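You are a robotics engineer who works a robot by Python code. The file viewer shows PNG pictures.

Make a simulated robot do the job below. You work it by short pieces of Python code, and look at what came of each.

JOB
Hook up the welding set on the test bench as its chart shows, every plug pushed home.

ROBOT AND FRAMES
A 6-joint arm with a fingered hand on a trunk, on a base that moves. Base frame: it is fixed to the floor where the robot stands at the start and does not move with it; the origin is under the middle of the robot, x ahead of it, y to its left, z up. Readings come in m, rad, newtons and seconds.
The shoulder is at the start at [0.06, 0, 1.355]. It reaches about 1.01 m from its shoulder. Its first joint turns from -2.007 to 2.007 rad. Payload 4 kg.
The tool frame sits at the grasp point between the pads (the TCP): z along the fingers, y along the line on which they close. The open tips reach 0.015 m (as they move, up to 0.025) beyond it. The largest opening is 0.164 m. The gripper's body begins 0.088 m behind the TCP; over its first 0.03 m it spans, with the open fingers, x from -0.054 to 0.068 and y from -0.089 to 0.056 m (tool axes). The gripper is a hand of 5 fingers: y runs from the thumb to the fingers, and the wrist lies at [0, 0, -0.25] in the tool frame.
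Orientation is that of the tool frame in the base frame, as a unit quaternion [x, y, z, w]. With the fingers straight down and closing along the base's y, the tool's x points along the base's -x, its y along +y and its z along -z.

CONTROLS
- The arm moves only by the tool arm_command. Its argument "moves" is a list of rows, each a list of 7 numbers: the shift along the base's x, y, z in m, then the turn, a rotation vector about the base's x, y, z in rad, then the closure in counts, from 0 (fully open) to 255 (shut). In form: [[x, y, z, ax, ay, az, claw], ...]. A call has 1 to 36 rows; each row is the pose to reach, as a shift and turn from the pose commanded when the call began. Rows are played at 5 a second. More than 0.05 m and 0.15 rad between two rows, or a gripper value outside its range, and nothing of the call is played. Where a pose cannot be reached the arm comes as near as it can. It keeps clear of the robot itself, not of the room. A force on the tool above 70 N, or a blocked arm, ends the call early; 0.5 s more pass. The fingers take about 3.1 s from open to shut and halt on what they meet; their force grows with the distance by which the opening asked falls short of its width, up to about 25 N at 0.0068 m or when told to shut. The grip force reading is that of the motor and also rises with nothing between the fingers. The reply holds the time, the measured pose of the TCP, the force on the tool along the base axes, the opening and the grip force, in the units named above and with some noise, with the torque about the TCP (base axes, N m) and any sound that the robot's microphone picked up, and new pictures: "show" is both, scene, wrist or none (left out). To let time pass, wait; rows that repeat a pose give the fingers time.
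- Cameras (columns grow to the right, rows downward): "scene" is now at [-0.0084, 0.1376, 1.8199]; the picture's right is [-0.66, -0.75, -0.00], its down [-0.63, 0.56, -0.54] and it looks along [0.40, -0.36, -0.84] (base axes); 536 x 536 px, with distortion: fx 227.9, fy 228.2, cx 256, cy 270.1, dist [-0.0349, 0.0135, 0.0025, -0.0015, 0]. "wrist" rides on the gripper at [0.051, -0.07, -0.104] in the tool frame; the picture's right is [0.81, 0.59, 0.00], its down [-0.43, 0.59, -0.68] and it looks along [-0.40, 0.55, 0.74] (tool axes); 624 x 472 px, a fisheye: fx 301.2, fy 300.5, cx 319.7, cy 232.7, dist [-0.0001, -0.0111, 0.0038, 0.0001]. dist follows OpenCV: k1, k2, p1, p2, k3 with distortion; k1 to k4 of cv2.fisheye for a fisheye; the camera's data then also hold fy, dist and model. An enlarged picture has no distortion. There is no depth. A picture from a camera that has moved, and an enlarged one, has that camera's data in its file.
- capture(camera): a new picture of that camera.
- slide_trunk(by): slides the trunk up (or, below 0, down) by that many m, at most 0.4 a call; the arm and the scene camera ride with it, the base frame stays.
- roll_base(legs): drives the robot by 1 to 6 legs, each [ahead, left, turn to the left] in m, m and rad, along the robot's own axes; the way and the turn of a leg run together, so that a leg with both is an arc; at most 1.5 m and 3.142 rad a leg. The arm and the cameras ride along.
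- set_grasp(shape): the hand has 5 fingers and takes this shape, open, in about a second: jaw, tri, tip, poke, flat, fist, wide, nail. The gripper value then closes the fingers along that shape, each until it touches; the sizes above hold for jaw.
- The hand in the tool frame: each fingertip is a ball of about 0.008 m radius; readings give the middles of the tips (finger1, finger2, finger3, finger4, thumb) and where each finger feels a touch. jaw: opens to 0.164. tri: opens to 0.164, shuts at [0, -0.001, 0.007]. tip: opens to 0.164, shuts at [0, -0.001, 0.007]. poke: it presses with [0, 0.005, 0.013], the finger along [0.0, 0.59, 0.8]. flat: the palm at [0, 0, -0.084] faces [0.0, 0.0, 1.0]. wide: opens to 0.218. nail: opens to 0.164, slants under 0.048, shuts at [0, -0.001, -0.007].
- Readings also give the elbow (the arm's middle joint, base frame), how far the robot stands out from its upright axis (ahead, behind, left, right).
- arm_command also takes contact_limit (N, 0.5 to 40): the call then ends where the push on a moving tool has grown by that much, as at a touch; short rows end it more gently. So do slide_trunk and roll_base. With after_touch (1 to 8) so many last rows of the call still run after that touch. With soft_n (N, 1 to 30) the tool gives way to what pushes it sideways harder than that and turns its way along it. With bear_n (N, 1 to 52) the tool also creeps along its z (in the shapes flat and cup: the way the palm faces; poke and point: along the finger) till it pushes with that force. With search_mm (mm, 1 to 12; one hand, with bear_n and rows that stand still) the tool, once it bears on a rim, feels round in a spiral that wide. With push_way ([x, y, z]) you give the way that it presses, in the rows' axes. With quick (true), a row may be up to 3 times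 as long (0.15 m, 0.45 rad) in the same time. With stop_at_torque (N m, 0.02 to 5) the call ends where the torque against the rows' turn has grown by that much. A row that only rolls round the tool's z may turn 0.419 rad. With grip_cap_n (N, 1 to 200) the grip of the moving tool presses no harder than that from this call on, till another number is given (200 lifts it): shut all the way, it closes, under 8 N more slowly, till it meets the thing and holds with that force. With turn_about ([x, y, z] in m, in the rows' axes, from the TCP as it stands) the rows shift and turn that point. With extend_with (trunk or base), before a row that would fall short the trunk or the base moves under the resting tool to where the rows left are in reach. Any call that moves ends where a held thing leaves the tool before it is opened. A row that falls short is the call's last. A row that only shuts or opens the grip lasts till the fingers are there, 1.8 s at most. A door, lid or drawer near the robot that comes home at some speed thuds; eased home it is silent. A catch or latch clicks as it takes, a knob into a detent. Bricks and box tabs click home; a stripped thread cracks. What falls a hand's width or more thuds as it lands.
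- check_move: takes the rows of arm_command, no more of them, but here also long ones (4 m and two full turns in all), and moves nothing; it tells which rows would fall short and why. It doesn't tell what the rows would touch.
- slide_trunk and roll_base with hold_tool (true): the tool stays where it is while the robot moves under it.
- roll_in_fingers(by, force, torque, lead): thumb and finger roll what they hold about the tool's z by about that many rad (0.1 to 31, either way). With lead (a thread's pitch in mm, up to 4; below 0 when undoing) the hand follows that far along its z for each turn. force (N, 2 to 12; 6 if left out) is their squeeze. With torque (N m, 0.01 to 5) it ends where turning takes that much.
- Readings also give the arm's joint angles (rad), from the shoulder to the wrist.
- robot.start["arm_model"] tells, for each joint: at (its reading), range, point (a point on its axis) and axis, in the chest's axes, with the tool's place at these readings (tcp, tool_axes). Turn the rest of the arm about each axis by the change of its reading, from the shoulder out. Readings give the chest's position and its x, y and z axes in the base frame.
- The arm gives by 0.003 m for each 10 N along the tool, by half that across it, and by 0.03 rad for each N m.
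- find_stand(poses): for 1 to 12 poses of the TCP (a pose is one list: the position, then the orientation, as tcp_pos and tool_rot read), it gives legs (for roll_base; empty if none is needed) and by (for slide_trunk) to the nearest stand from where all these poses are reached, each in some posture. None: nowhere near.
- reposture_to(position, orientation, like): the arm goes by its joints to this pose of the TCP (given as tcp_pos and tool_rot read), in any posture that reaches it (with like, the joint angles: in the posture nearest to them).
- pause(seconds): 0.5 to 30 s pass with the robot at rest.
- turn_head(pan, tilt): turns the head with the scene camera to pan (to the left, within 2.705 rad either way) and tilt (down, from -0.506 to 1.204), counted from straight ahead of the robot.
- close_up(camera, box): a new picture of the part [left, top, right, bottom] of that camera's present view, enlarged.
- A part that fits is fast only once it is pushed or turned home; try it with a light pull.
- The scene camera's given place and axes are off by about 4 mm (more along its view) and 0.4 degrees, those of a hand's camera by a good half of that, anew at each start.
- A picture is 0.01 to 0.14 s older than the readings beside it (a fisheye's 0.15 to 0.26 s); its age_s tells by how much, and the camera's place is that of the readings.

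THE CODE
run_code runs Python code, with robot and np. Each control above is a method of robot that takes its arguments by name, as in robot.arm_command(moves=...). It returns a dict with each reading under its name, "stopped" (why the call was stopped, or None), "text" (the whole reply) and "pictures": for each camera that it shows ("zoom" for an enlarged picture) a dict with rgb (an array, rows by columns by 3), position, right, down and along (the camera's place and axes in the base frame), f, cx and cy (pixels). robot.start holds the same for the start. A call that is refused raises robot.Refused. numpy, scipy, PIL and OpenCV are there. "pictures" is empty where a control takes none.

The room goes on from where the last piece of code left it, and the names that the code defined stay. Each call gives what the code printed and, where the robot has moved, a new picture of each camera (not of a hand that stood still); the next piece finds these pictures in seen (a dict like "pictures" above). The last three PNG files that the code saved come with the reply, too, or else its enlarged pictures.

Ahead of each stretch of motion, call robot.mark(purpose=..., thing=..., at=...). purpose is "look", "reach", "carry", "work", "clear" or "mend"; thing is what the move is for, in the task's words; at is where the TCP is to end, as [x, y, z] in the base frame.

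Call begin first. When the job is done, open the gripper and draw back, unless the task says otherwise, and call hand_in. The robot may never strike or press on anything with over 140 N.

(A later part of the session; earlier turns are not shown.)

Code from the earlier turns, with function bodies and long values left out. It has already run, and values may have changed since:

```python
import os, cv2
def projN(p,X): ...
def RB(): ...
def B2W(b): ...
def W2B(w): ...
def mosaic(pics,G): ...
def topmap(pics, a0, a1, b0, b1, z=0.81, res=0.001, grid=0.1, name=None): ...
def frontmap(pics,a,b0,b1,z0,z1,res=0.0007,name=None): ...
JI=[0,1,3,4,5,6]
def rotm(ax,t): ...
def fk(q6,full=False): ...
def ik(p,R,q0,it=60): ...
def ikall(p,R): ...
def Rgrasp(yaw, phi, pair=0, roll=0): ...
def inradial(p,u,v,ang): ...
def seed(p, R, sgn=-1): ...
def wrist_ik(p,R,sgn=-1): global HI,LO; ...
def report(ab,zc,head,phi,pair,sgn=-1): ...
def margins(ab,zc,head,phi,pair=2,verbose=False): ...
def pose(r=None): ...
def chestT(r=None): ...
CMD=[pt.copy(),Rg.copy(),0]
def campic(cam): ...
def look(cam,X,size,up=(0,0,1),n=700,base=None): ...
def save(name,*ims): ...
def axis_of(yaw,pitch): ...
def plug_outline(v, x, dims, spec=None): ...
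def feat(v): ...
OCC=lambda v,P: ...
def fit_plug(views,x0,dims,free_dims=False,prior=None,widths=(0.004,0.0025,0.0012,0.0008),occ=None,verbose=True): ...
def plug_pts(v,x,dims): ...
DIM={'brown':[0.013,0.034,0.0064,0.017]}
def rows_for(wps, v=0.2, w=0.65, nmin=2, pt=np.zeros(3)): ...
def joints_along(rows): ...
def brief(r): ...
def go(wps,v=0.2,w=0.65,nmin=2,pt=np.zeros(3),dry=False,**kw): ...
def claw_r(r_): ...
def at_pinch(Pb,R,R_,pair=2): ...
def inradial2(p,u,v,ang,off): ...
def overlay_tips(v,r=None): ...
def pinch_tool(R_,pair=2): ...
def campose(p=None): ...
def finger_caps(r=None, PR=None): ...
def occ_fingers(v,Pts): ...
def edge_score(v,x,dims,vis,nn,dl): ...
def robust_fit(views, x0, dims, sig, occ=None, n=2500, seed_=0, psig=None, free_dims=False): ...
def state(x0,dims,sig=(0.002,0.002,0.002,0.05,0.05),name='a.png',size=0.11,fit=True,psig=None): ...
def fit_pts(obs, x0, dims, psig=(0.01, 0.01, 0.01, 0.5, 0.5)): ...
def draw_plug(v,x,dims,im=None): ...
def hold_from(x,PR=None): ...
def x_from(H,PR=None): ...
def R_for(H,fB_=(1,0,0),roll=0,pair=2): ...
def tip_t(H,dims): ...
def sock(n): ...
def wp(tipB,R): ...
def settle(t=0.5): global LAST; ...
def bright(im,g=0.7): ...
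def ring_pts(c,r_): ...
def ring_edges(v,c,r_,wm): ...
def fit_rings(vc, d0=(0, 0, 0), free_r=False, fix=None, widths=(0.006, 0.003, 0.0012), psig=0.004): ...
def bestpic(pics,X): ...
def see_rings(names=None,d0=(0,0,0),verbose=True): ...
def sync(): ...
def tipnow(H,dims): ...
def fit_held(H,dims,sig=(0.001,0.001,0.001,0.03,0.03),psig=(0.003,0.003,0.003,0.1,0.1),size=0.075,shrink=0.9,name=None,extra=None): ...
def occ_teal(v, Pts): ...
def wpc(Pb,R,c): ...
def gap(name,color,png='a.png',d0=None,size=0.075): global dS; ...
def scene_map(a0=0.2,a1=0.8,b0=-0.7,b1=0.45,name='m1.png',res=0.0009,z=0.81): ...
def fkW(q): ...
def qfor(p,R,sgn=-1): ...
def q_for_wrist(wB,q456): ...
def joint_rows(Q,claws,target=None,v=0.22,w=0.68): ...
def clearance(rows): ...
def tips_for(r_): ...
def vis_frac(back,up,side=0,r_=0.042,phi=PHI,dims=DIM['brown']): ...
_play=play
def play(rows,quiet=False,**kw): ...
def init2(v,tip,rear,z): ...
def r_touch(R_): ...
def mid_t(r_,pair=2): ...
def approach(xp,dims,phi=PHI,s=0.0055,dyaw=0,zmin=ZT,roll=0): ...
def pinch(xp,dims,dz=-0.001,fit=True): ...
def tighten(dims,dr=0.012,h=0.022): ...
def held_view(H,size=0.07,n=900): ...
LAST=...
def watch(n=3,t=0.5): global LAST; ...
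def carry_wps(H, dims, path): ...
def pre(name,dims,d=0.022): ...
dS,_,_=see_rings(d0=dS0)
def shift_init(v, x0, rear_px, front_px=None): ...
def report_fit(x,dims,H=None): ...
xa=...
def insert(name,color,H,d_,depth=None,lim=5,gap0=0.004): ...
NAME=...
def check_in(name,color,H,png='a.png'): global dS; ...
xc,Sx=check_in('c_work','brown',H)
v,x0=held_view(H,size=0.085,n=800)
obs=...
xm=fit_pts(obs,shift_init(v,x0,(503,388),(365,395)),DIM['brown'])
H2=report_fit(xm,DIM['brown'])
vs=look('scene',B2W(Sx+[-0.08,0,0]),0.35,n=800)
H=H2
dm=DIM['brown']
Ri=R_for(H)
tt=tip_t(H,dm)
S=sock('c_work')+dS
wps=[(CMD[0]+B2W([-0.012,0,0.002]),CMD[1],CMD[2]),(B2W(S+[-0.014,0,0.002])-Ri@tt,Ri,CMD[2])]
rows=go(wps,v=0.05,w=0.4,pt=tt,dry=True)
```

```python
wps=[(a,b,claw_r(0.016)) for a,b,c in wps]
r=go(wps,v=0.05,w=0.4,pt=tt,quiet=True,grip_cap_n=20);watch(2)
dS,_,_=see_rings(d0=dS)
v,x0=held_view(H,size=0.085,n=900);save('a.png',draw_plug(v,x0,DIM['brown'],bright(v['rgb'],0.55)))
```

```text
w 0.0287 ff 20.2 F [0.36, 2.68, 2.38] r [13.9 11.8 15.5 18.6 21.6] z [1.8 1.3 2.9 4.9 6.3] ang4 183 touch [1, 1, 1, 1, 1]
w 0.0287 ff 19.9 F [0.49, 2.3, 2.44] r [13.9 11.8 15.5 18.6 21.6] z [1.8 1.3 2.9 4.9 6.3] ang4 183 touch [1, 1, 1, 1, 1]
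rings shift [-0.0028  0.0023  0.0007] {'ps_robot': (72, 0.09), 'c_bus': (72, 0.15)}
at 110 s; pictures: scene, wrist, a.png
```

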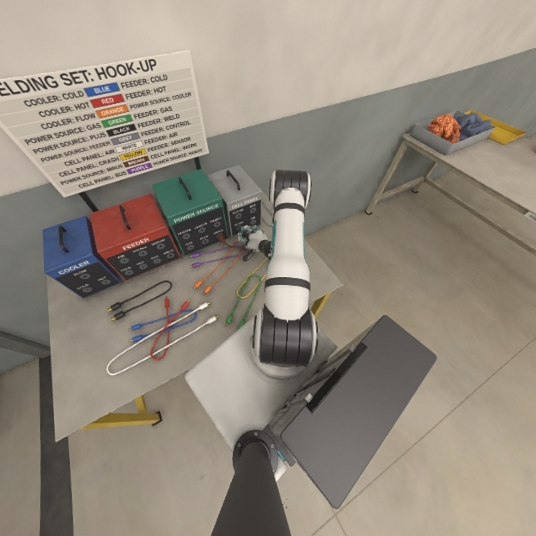

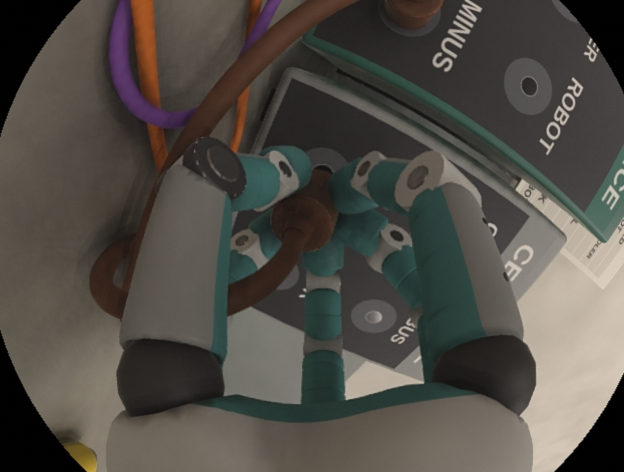

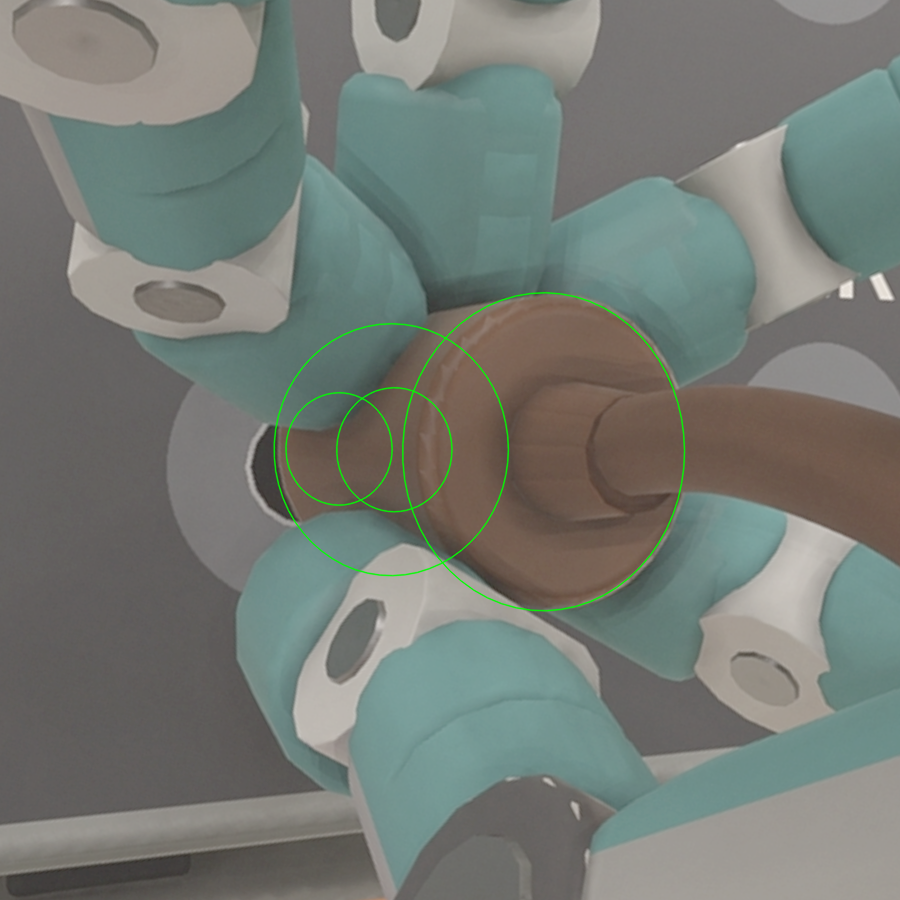

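```python
obs=[(v,('c',0.001,0.013),[(490,306),(450,345),(425,395),(417,450),(428,520),(460,572)]),(v,('c',0.0003,0.0127),[(545,292),(600,308),(648,343),(675,380),(677,500),(655,550),(612,590),(560,611),(520,606)]),
(v,('c',0.0337,0.0127),[(278,430),(279,460),(287,495),(298,520)]),(v,('s',0.013),[(432,313),(470,305)])]
xm=fit_pts(obs,x0,DIM['brown']);H=report_fit(xm,DIM['brown'])
# socket from its own visible rim
c=sock('c_work');vv=look('wrist',B2W(c+dS),0.06,n=420);z,st=fit_rings([(vv,c)],dS,fix=[0.001,0.003,0.003],widths=(0.002,0.001));print(z,st)
Sx=c+z[:3];print('tip-S',xm[:3]+0.051*W2B(axis_of(*xm[3:]))-Sx)
im=draw_plug(v,xm,DIM['brown'],bright(v['rgb'],0.55))
for r_ in(0.017,0.0075):cv2.polylines(im,[np.round(np.stack(projN(v,ring_pts(Sx,r_)),-1)*8).astype(np.int32)],True,(255,255,0),1,cv2.LINE_AA,3)
save('a.png',im)
```

```text
rms 0.9455409269825202 sd [0.0006 0.0003 0.0001 0.0066 0.0102]
plug [ 0.6498 -0.4176  0.8582] [2.2485 0.1929] tips s [17.9 20.8 22.8 20.4 16. ] radial [14.8 17.1 19.9 18.9 15.8] phi_eff 73
[-0.0028  0.0029  0.0007  0.017 ] [(20, 0.01)]
tip-S [-0.0135  0.0012  0.0027]
at 110 s; pictures: a.png
```

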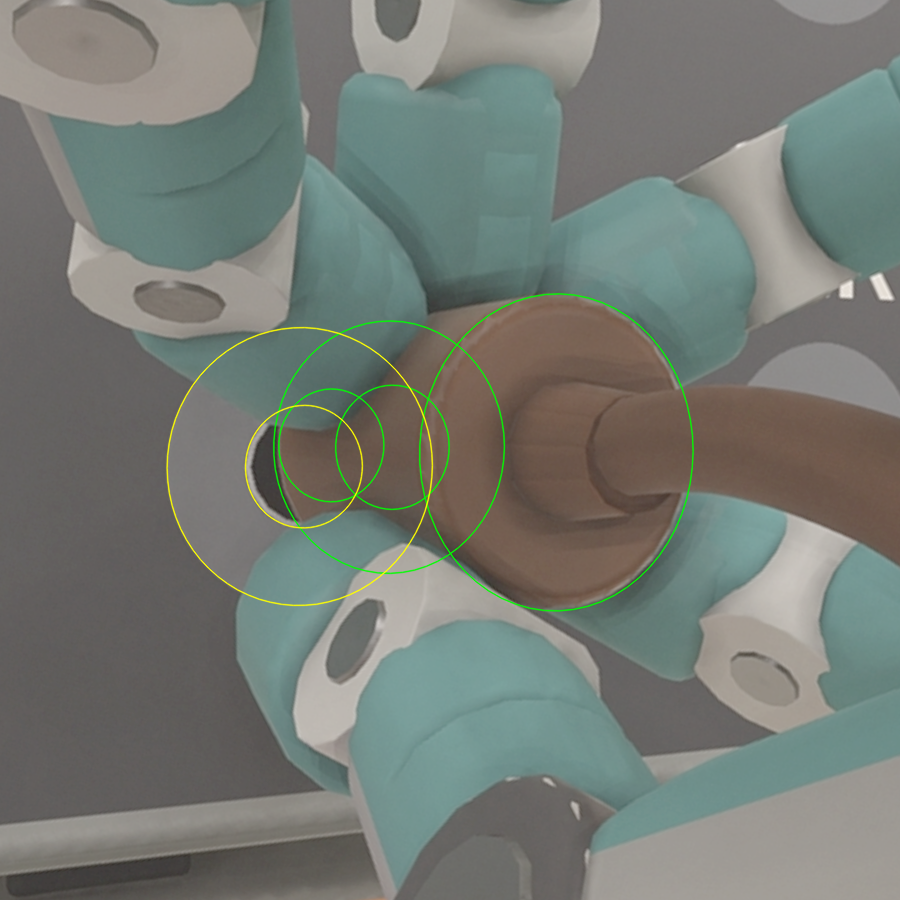

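```python
def lineup(name,color,H,Sx,gap0=0.003):
    dims=DIM[color];Ri=R_for(H);tt=tip_t(H,dims);sync()
    w=lambda t:(B2W(t)-Ri@tt,Ri,CMD[2])
    robot.mark(purpose='work',thing='%s plug into %s'%(color,NAME[name]),at=w(Sx+[dims[3],0,0])[0].tolist())
    go([w(Sx+[-gap0-0.003,0,0]),w(Sx+[-gap0,0,0])],v=0.04,w=0.3,pt=tt,quiet=True);watch(1)
    e=tipnow(H,dims)-Sx;print('tip-S by pose',e);return e
def slide(color,H,Sx,e,depth=None,lim=6):
    dims=DIM[color];depth=dims[3]-0.002 if depth is None else depth;p0=CMD[0].copy();c=-e*[0,1,1]
    r=go([(p0+B2W(c+[max(0.0005,-e[0]-0.0015),0,0]),CMD[1],CMD[2]),(p0+B2W(c+[depth-e[0],0,0]),CMD[1],CMD[2])],v=0.015,contact_limit=lim,quiet=True)
    print('tip-S',tipnow(H,dims)-Sx,'F',W2B(r['wrist_force']))
    if r['stopped']:sync()
e=lineup('c_work','brown',H,Sx)
v,x0=held_view(H,size=0.085,n=900)
im=draw_plug(v,x0,DIM['brown'],bright(v['rgb'],0.55))
def draw_sock(v,im,Sx,rh=0.0075):
    for r_ in(0.017,rh):cv2.polylines(im,[np.round(np.stack(projN(v,ring_pts(Sx,r_)),-1)*8).astype(np.int32)],True,(255,255,0),1,cv2.LINE_AA,3)
    return im
save('a.png',draw_sock(v,im,Sx))
```

```text
w 0.0287 ff 20.1 F [-1.44, 1.06, 1.58] r [13.9 11.8 15.5 18.6 21.7] z [1.8 1.3 2.9 4.9 5.8] ang4 183 touch [1, 1, 1, 1, 1]
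tip-S by pose [-0.0043  0.0009 -0.0008]
at 112 s; pictures: scene, wrist, a.png
```

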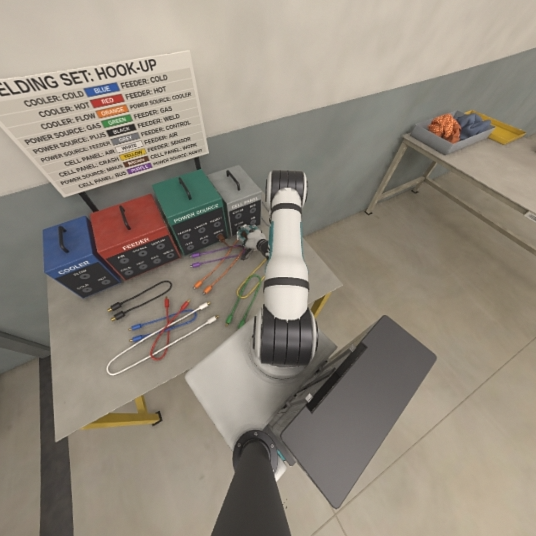

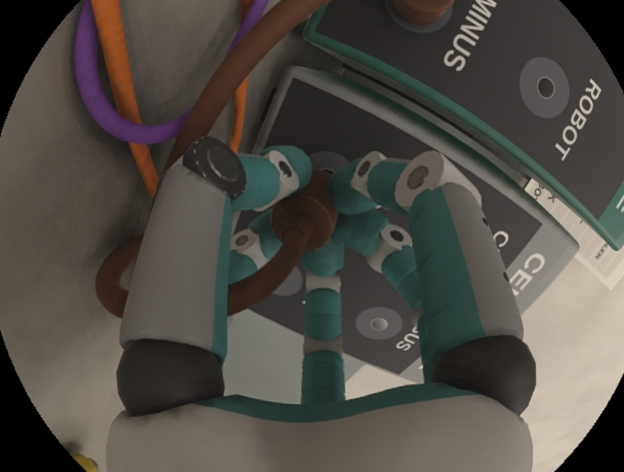

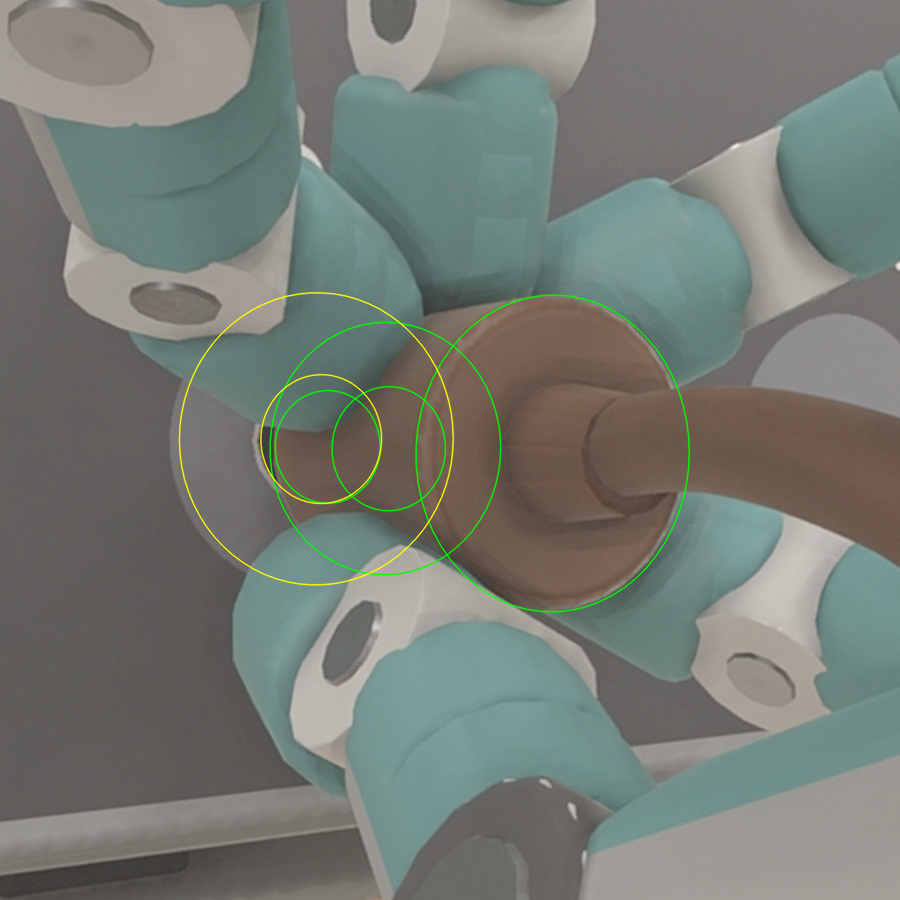

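```python
def socket_now(name,d0=None):
    # all rings in view give the depth; the socket's own ring (if enough is seen) gives the side offsets
    d_,vc,used=see_rings(d0=dS if d0 is None else d0);c=sock(name)
    vv=look('wrist',B2W(c+d_),0.06,n=420);z,st=fit_rings([(vv,c)],d_,fix=[0.0004,0.0012,0.0012],widths=(0.002,0.001));print('own ring',z[:3],st)
    return c+(z[:3] if st[0][0]>=14 else d_)
Sx=socket_now('c_work');e=tipnow(H,DIM['brown'])-Sx;print(e)
slide('brown',H,Sx,e,lim=8);watch(1)
Sx=socket_now('c_work');v,x0=held_view(H,size=0.085,n=900);print(tipnow(H,DIM['brown'])-Sx)
save('a.png',draw_sock(v,draw_plug(v,x0,DIM['brown'],bright(v['rgb'],0.55)),Sx))
```

```text
rings shift [-0.0028  0.0035  0.0007] {'ps_robot': (72, 0.21), 'c_air': (32, 0.06), 'c_bus': (72, 0.15)}
own ring [-0.0028  0.004   0.0005] [(17, 0.01)]
[-0.0042 -0.0002 -0.0007]
STOPPED stopped in row 8: the force on the tool changed by as much as was asked; the commanded pose now lies on the row's line, as far along as the tool got
tip-S [ 0.0102 -0.0009  0.0008] F [-2.0361  0.8856  0.8   ]
w 0.0285 ff 20.3 F [-2.7, 0.46, 0.47] r [13.9 11.8 15.1 19.1 23.7] z [1.8 1.3 3.2 4.8 6.5] ang4 192 touch [1, 1, 1, 1, 1]
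rings shift [-0.0036  0.0031  0.001 ] {'ps_robot': (72, 0.12), 'c_air': (34, 0.11), 'c_bus': (72, 0.16)}
own ring [-0.0035  0.0037  0.001 ] [(15, 0.02)]
[ 0.0109 -0.0007  0.0003]
at 114 s; pictures: scene, wrist, a.png
```

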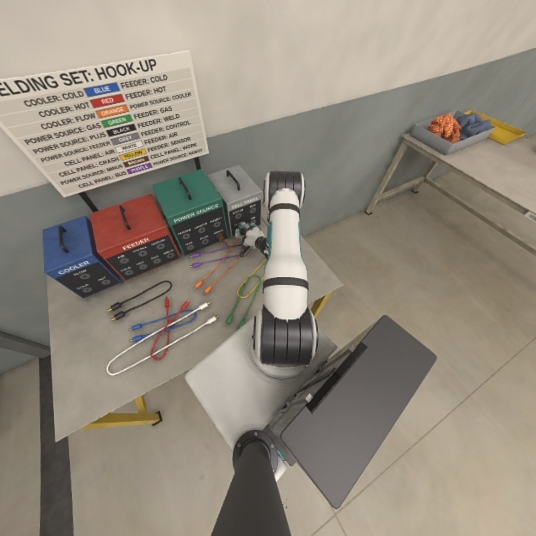

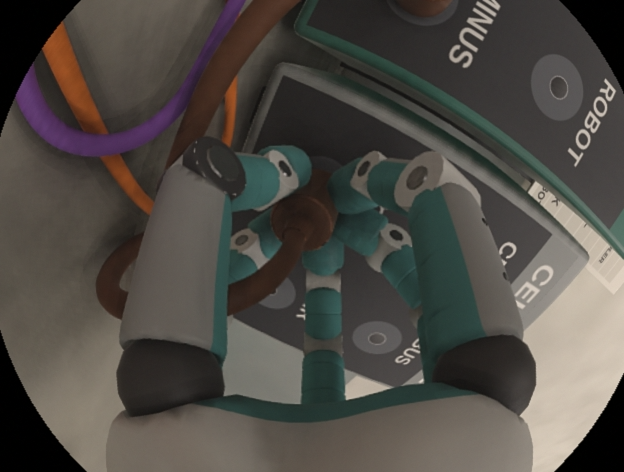

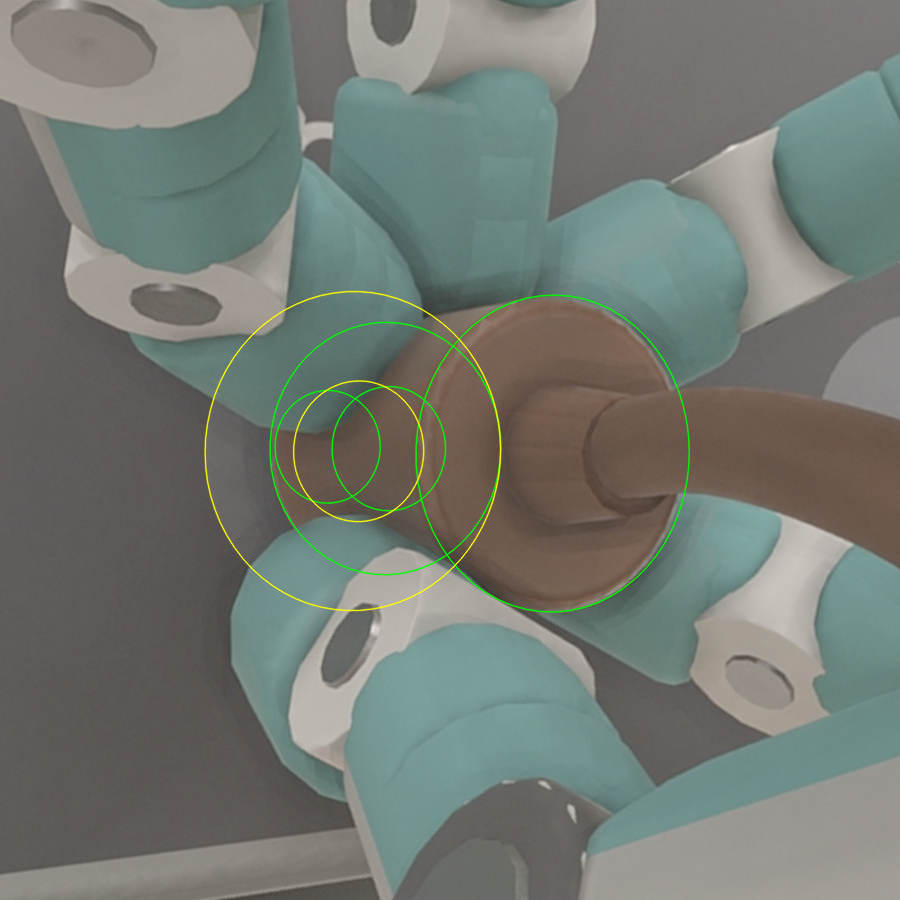

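```python
r=go([(CMD[0]+B2W([0.017,0,0]),CMD[1],CMD[2])],v=0.015,contact_limit=26,grip_cap_n=200,quiet=True);print(r['text'].split('\n')[-1],W2B(r['wrist_force']));watch(1)
Sx=socket_now('c_work');v,x0=held_view(H,size=0.085,n=900);print(tipnow(H,DIM['brown'])-Sx)
save('a.png',draw_sock(v,draw_plug(v,np.r_[Sx-[0.034,0,0],0,0],DIM['brown'],bright(v['rgb'],0.55)),Sx))
```

```text
heard: snap [-21.4247  -0.7943   3.8   ]
w 0.0285 ff 24.8 F [-21.08, 4.31, 3.22] r [13.9 11.4 15.1 19.1 23.7] z [1.8 1.  3.2 4.8 6.5] ang4 192 touch [1, 1, 1, 1, 1]
rings shift [-0.0027  0.0021  0.001 ] {'ps_robot': (72, 0.05), 'c_air': (39, 0.1), 'c_bus': (72, 0.17)}
own ring [-0.0026  0.0028  0.001 ] [(12, 0.03)]
[ 0.0175 -0.      0.0003]
at 117 s; pictures: scene, wrist, a.png
```

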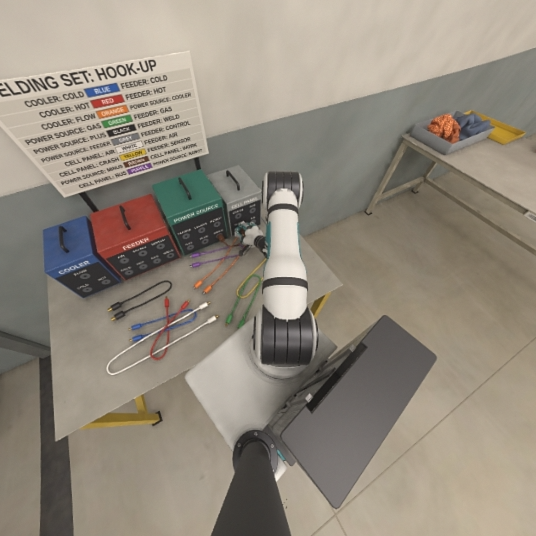

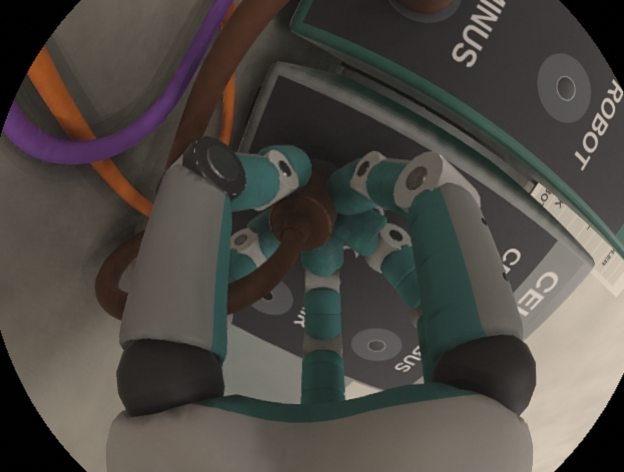

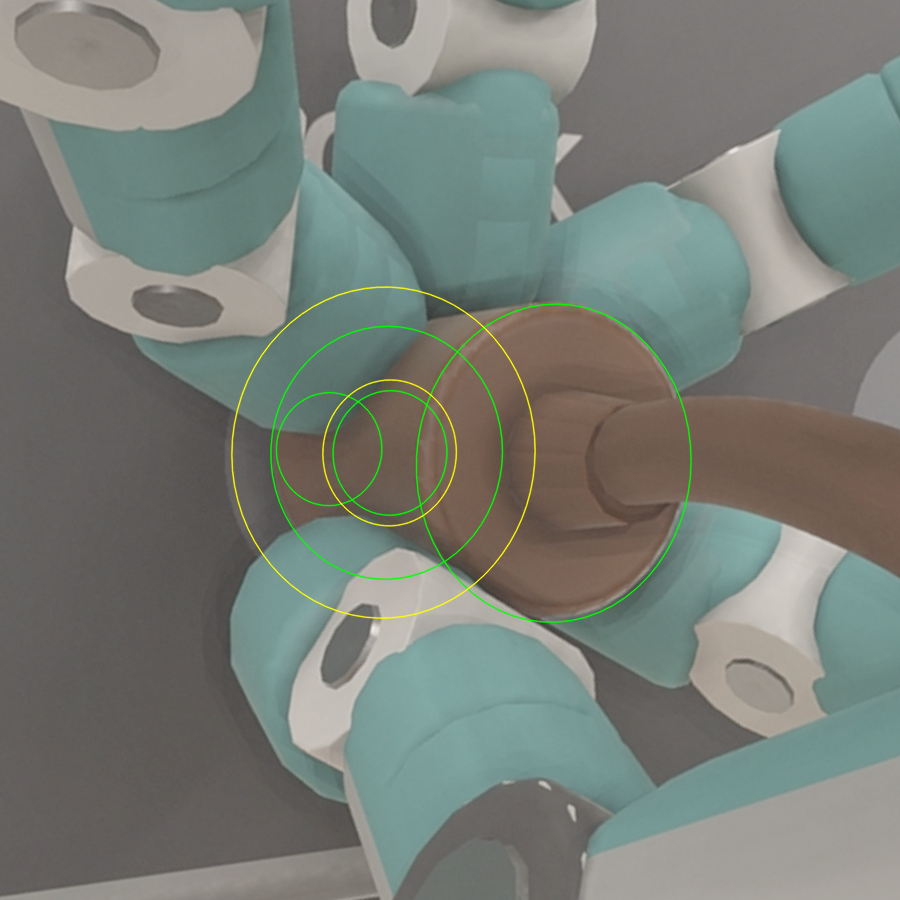

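```python
def play(rows,quiet=False,**kw):
    r=_play(rows,quiet,**kw)
    for l in r['text'].split('\n'):
        if quiet and l.startswith('heard'):print('>>',l)
    return r
def pull_test(H,dims):
    F=-W2B(LAST.get('mean force') or LAST['wrist_force'])[0];t0=tipnow(H,dims)
    d=max(F,0)*0.00047+0.0025
    go([(CMD[0]+B2W([-d,0,0]),CMD[1],CMD[2])],v=0.03,quiet=True);print('pull: F',W2B(LAST['wrist_force']),'moved',tipnow(H,dims)-t0)
def release(name,color,r_=0.035,back=0.03,up=0.012,png='a.png'):
    sync();robot.mark(purpose='clear',thing='%s plug in %s'%(color,NAME[name]),at=(CMD[0]+B2W([-back,0,up])).tolist())
    go([(CMD[0]+B2W([-0.002,0,0]),CMD[1],claw_r(r_-0.005)),(CMD[0]+B2W([-back,0,up]),CMD[1],claw_r(r_))],v=0.06,quiet=True);watch(1)
    return gap(name,color,png)
pull_test(H,DIM['brown'])
_=release('c_work','brown')
L=scene_map()
```

```text
pull: F [ 4.2127 -1.9451 -0.6   ] moved [-0.0012  0.001  -0.    ]
w 0.0542 ff 0.2 F [0.12, -0.27, 0.16] r [34.9 34.7 35.6 35.3 35. ] z [6.7 6.6 6.7 6.7 6.3] ang4 198 touch []
rings shift [-0.0032  0.0034 -0.0004] {'ps_robot': (72, 0.25), 'c_work': (36, 0.19), 'c_air': (52, 0.14), 'c_bus': (72, 0.16)}
n 33 med err mm 0.03
c_work brown front of body minus socket [-0.0001  0.0006  0.0001] angles [-0.9404 -0.6917]
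at 122 s; pictures: scene, wrist, a.png, m1.png
```

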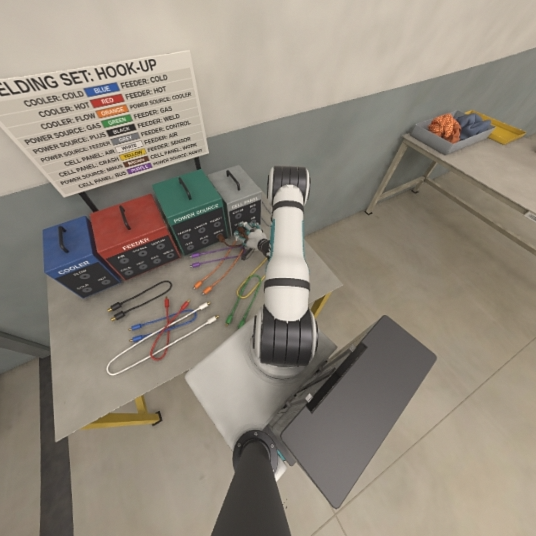

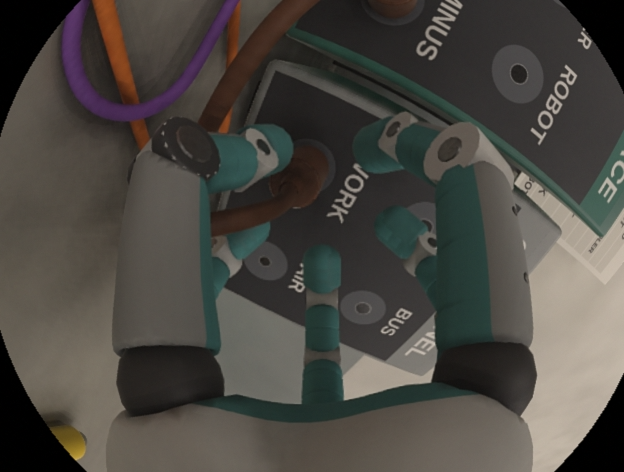

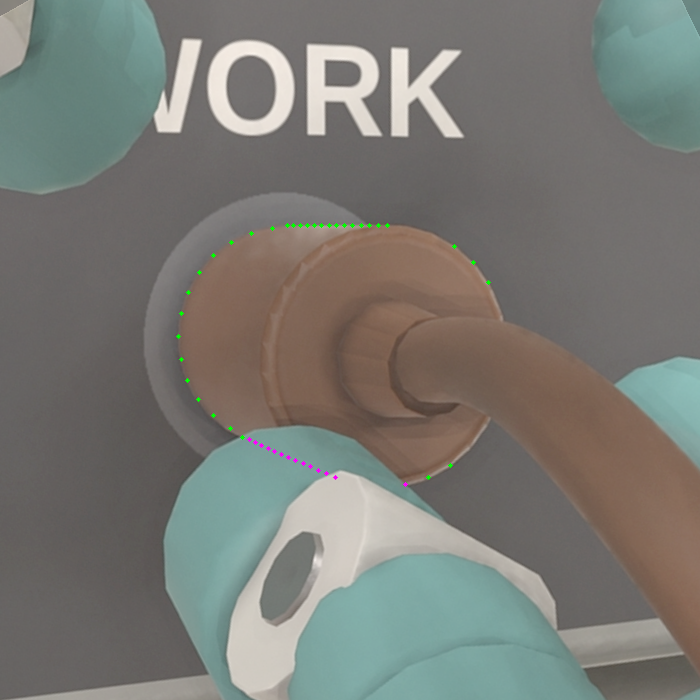

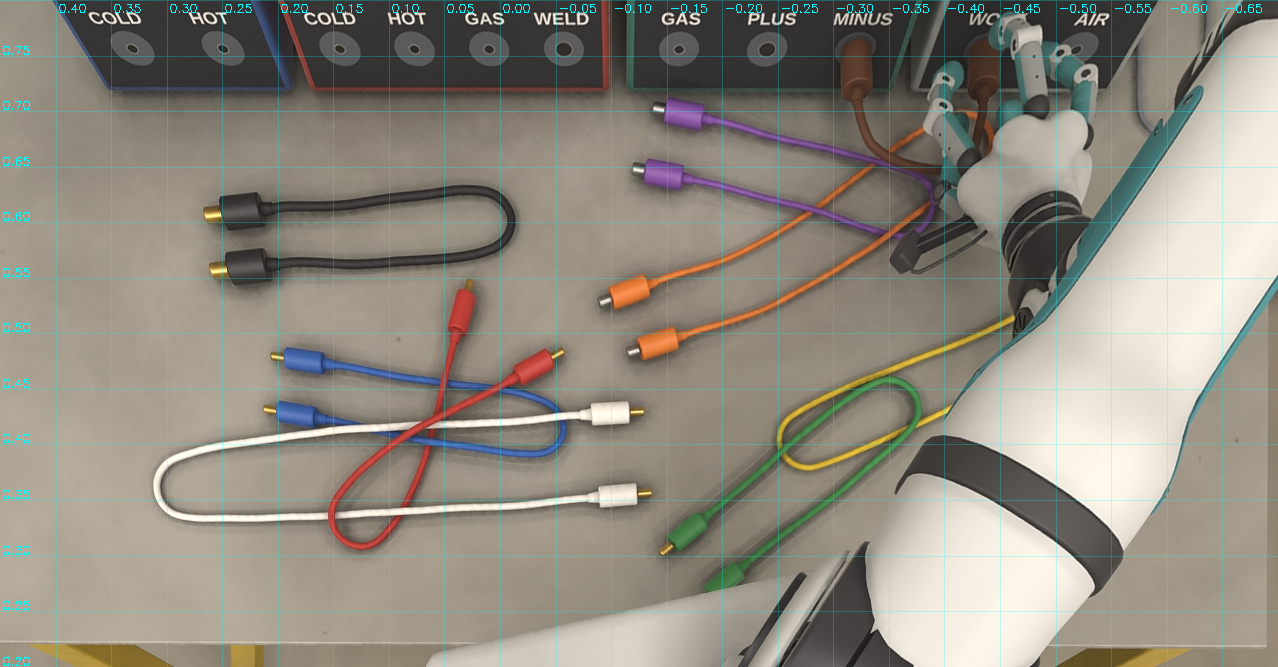

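```python
def fit_scene(guess,dims,free=False,z=None,sig=(0.003,0.003,0.0003,0.08,0.01),size=0.09):
    a,b,y=guess;f=np.array([np.cos(np.radians(y)),np.sin(np.radians(y)),0]);z=0.8+dims[0] if z is None else z
    x0=np.r_[np.array([a,b,z])-0.017*f,np.radians(y),0];v=look('scene',B2W([a,b,z]),size,n=400)
    x,dm,ims=robust_fit([v],x0,dims,sig,n=1500,psig=(0.01,0.01,max(sig[2],0.0002),0.3,sig[4]),free_dims=free);return x,dm,ims[0]
out=[];XS={}
for n,g,dm in[('white2',(0.355,-0.107,-86),[0.010,0.034,0.0033,0.013]),('blue1',(0.476,0.177,82),[0.010,0.034,0.0033,0.013]),('red2',(0.471,-0.031,-58),[0.010,0.034,0.0033,0.013]),('orange1',(0.539,-0.117,116),[0.010,0.034,0.005,0.011]),('purple2',(0.644,-0.148,80),[0.012,0.034,0.005,0.011]),('green1',(0.322,-0.17,132),[0.010,0.034,0.0033,0.013]),('black1',(0.611,0.232,98),DIM['brown'])]:
    x,d,im=fit_scene(g,dm,True);XS[n]=x;print(n,x[:3],np.degrees(x[3]),d);out.append(im)
save('a.png',np.vstack([np.hstack(out[:4]),np.hstack(out[4:]+[out[0]*0])]))
```

```text
n 62 med err mm 0.00
white2 [ 0.3542 -0.0886  0.81  ] -85.04580402905002 [0.01   0.0341 0.0024 0.0136]
n 70 med err mm 0.05
blue1 [0.4735 0.1595 0.81  ] 80.51765520924073 [0.009  0.0333 0.0026 0.014 ]
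n 72 med err mm 0.03
red2 [ 0.4615 -0.0157  0.81  ] -59.99409329268129 [0.0089 0.0335 0.0032 0.0135]
n 63 med err mm 0.05
orange1 [ 0.5435 -0.1314  0.81  ] 110.81139865538428 [0.0093 0.0335 0.005  0.0109]
n 43 med err mm 0.02
purple2 [ 0.6351 -0.163   0.812 ] 79.77447224241305 [0.0126 0.0336 0.0048 0.0113]
n 75 med err mm 0.09
green1 [ 0.3318 -0.1812  0.81  ] 128.11618160898414 [0.0089 0.0337 0.0029 0.0129]
n 73 med err mm 0.01
black1 [0.6097 0.2137 0.813 ] 95.90536126213564 [0.0128 0.0336 0.0063 0.0168]
at 122 s; pictures: a.png
```

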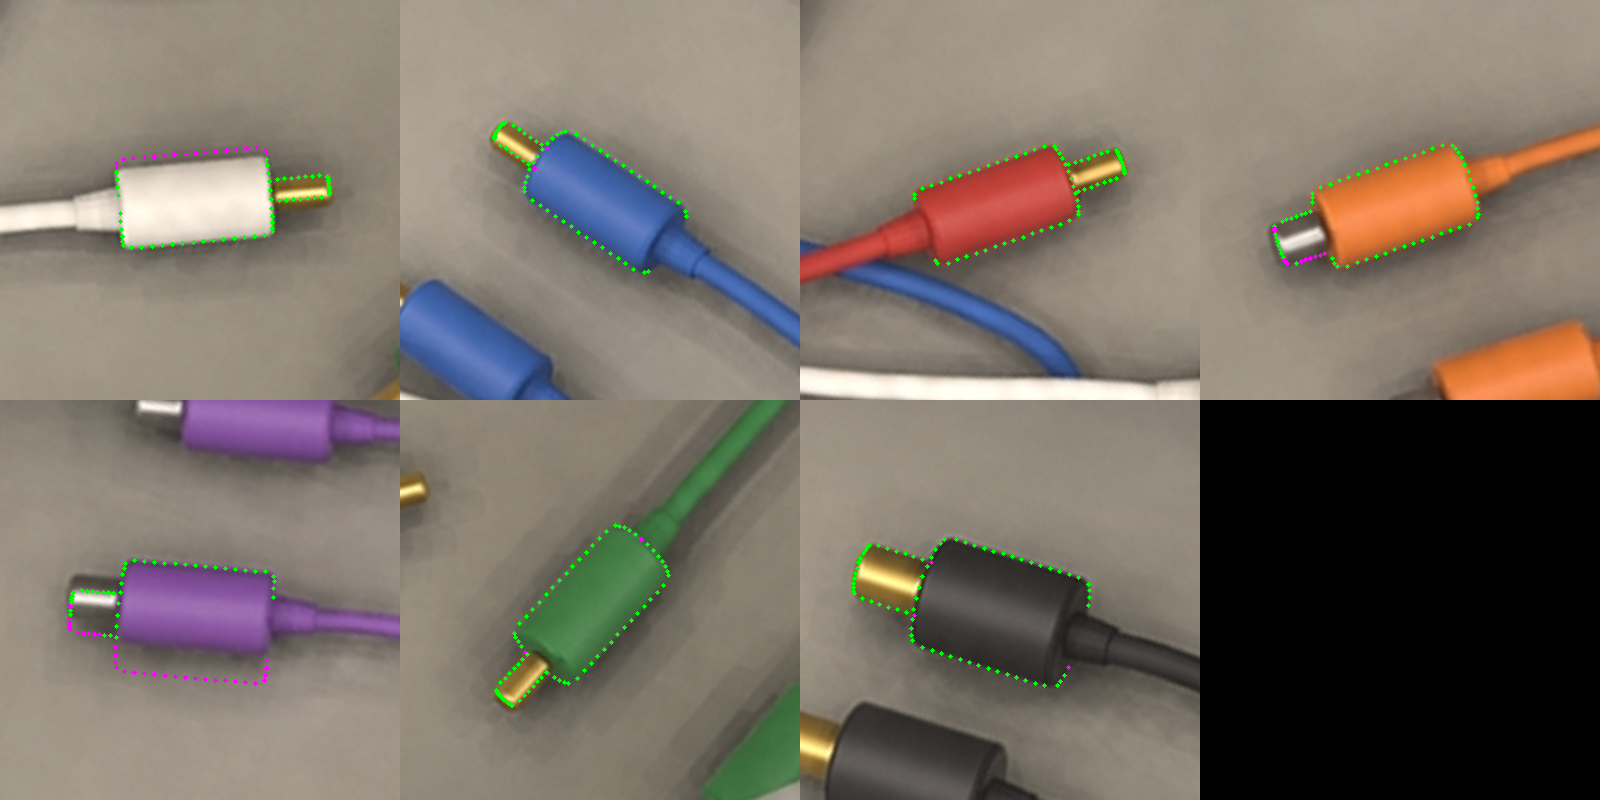

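```python
for c_ in('white','blue','red','green'):DIM[c_]=[0.009,0.034,0.003,0.014]
for c_ in('orange','purple','yellow','grey'):DIM[c_]=[0.0095,0.034,0.005,0.011]
def hover_pose(x,dims,phi,back=0.055,up=0.04):
    f=W2B(axis_of(x[3],0));R=Rgrasp(x[3],phi,2);r_=r_touch(dims[0])+0.008
    return B2W(x[:3]+(0.005-back)*f+[0,0,up])-R@mid_t(r_),R,claw_r(r_)
xw=XS['white2']+[-0.001,0.003,0,0,0]
tp,Rg,cg=hover_pose(xw,DIM['white'],np.radians(48));qe=qfor(tp,Rg,-1);print(qe,LAST['joint angles'])
sync();q0=np.array(LAST['joint angles'])[JI];wB=W2B(CMD[0]-0.25*CMD[1][:,2]);print(wB)
q1=q_for_wrist(wB+[-0.02,0.0,0.10],[q0[3],q0[4]-0.3,q0[5]+0.12])
qm=q_for_wrist([0.40,-0.25,1.2],[2.3,0,-1.0])
rows,Q=joint_rows([q1,qm,qe],[CMD[2],cg,cg],(tp,Rg));print(len(rows));print(np.c_[Q,clearance(rows),W2B(CMD[0]+rows[:,:3])].round(2)[::2])
print(robot.check_move(moves=rows[:36].tolist())['text'])
```

```text
[-0.7213  0.9271  1.9578  2.537  -1.0406  0.4353] [0.791, 1.189, 0.0, 1.843, 2.393, 1.22, -2.508]
[ 0.4271 -0.4538  0.9411]
21
[[ 0.8   1.14  1.88  2.39  1.17 -2.49  0.02  0.03  0.66 -0.42  0.88]
 [ 0.82  0.9   2.07  2.39  0.92 -2.39  0.07  0.06  0.62 -0.44  0.92]
 [ 0.77  0.69  2.21  2.38  0.67 -2.14  0.1   0.08  0.59 -0.42  0.94]
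 [ 0.65  0.52  2.33  2.35  0.45 -1.8   0.12  0.11  0.56 -0.36  0.96]
 [ 0.5   0.4   2.41  2.32  0.26 -1.45  0.13  0.14  0.53 -0.31  0.97]
 [ 0.34  0.33  2.45  2.3   0.06 -1.09  0.14  0.17  0.5  -0.27  0.97]
 [ 0.16  0.35  2.43  2.31 -0.18 -0.75  0.13  0.18  0.47 -0.23  0.96]
 [-0.06  0.44  2.36  2.35 -0.43 -0.39  0.11  0.19  0.44 -0.19  0.94]
 [-0.32  0.6   2.23  2.42 -0.68 -0.04  0.09  0.21  0.42 -0.14  0.92]
 [-0.59  0.8   2.06  2.49 -0.92  0.28  0.05  0.25  0.38 -0.08  0.89]
 [-0.72  0.93  1.96  2.54 -1.04  0.44  0.04  0.27  0.35 -0.05  0.88]]
would fall short: row 12 (row 12: joint 4 at its end (1 is at the shoulder); short by 0.011 m and 0.052 rad; another posture of the arm reaches the last pose; with extend_with the robot looks for a place from which the rows are in reach)
fingertips at the last pose, as now bent (base frame): [[0.363, -0.14, 0.88], [0.328, -0.152, 0.898], [0.297, -0.131, 0.88], [0.314, -0.108, 0.851], [0.354, -0.112, 0.852]]
at 122 s; pictures: scene, wrist
```

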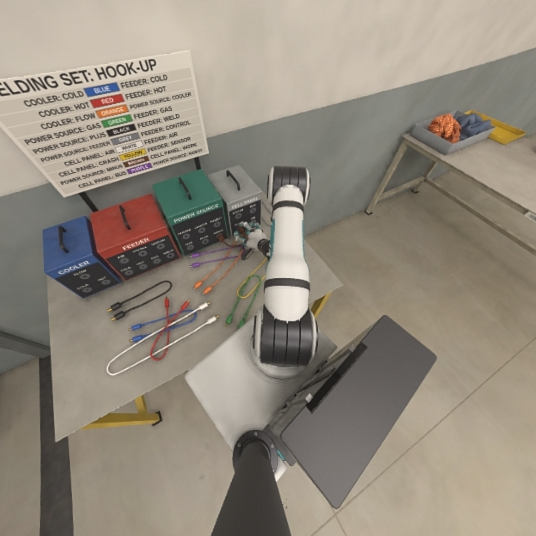

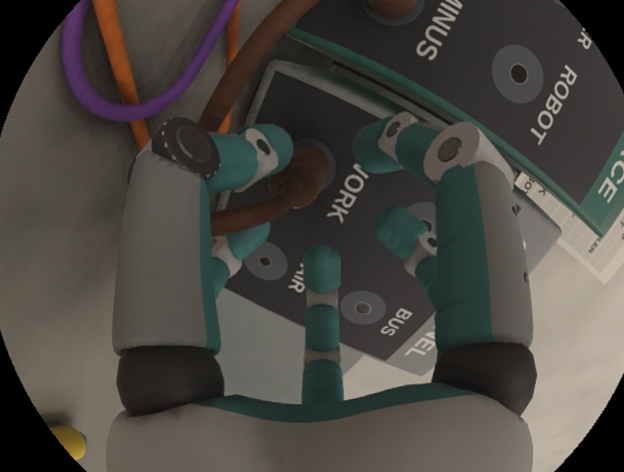

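```python
def try_swing(q1,wm,qe,cg,target,opts):
    for j5,j7 in opts:
        qm=q_for_wrist(wm,[j5,0,j7])
        rows,Q=joint_rows(([q1] if q1 is not None else [])+[qm,qe],([CMD[2]] if q1 is not None else [])+[cg,cg],target)
        t=robot.check_move(moves=rows[:36].tolist())['text'].split('\n')[0];print(j5,j7,len(rows),clearance(rows)[1:].min(0),t[:90])
        if t.startswith('every'):return rows
rows=try_swing(q1,[0.41,-0.25,1.2],qe,cg,(tp,Rg),[(2.1,-0.8),(1.9,-0.6),(1.7,-0.4)])
```

```text
2.1 -0.8 22 [0.0358 0.0375] every row is in reach
at 122 s; pictures: scene, wrist
```

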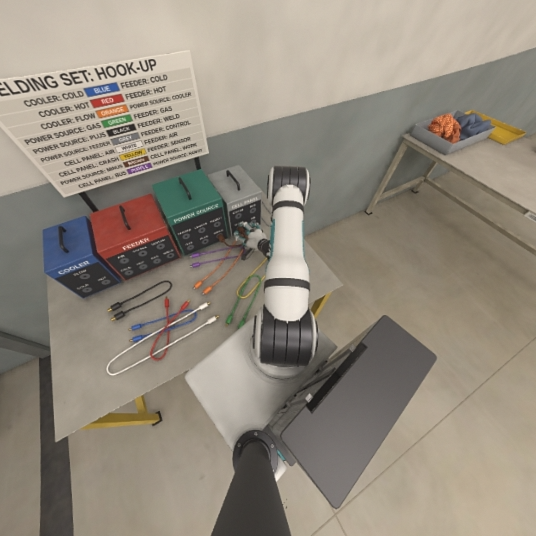

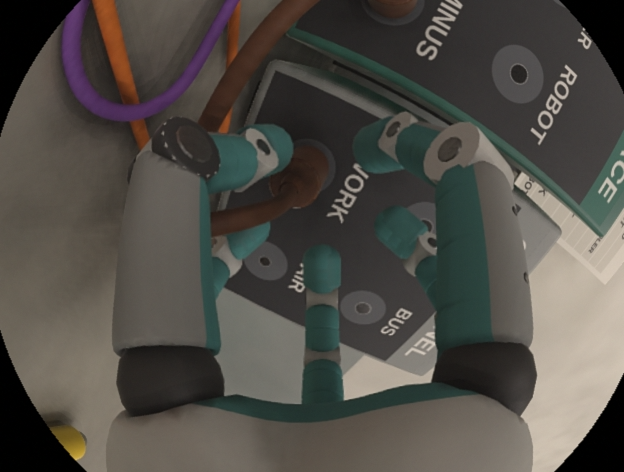

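```python
def locate(x0,color,sig=(0.003,0.003,0.0008,0.08,0.02),free=False,name='a.png',size=0.11,psig=(0.01,0.01,0.0015,0.2,0.04),n=3000):
    v=look('wrist',B2W(x0[:3])+0.015*axis_of(*x0[3:]),size,n=800);v['tool']=campose();v['caps']=finger_caps()
    x,dm,ims=robust_fit([v],x0,DIM[color],sig,occ=occ_teal,psig=psig,n=n,free_dims=free);print(color,x[:3],np.degrees(x[3:]),dm);save(name,bright(ims[0],0.8));return x,v
robot.mark(purpose='reach',thing='white lead, first plug',at=tp.tolist())
r=play(rows,quiet=True);settle()
xw[2]=0.809;xp,v=locate(xw,'white')
L=scene_map()
```

```text
time: 127.9 | wrist_force: [0.1, -0.6, -0.7] | mean force: [-0.31, -0.2, -0.2] | wrist_torque: [-0.01, 0.02, 0.04] | width: 0.0532 | finger_force: 0.0 | joint angles: [-0.724, 0.927, 0.0, 1.963, 2.531, -1.044, 0.443] | tcpB [ 0.3498 -0.0488  0.8767] err [-0.0001  0.0008  0.0008]
campose-CMD [-0.0014  0.0021  0.0003] [-0.0087  0.0009  0.0024]
n 56 med err mm 0.03
white [ 0.3548 -0.0855  0.8093] [-84.0944   0.8337] [0.009 0.034 0.003 0.014]
at 128 s; pictures: scene, wrist, a.png, m1.png
```

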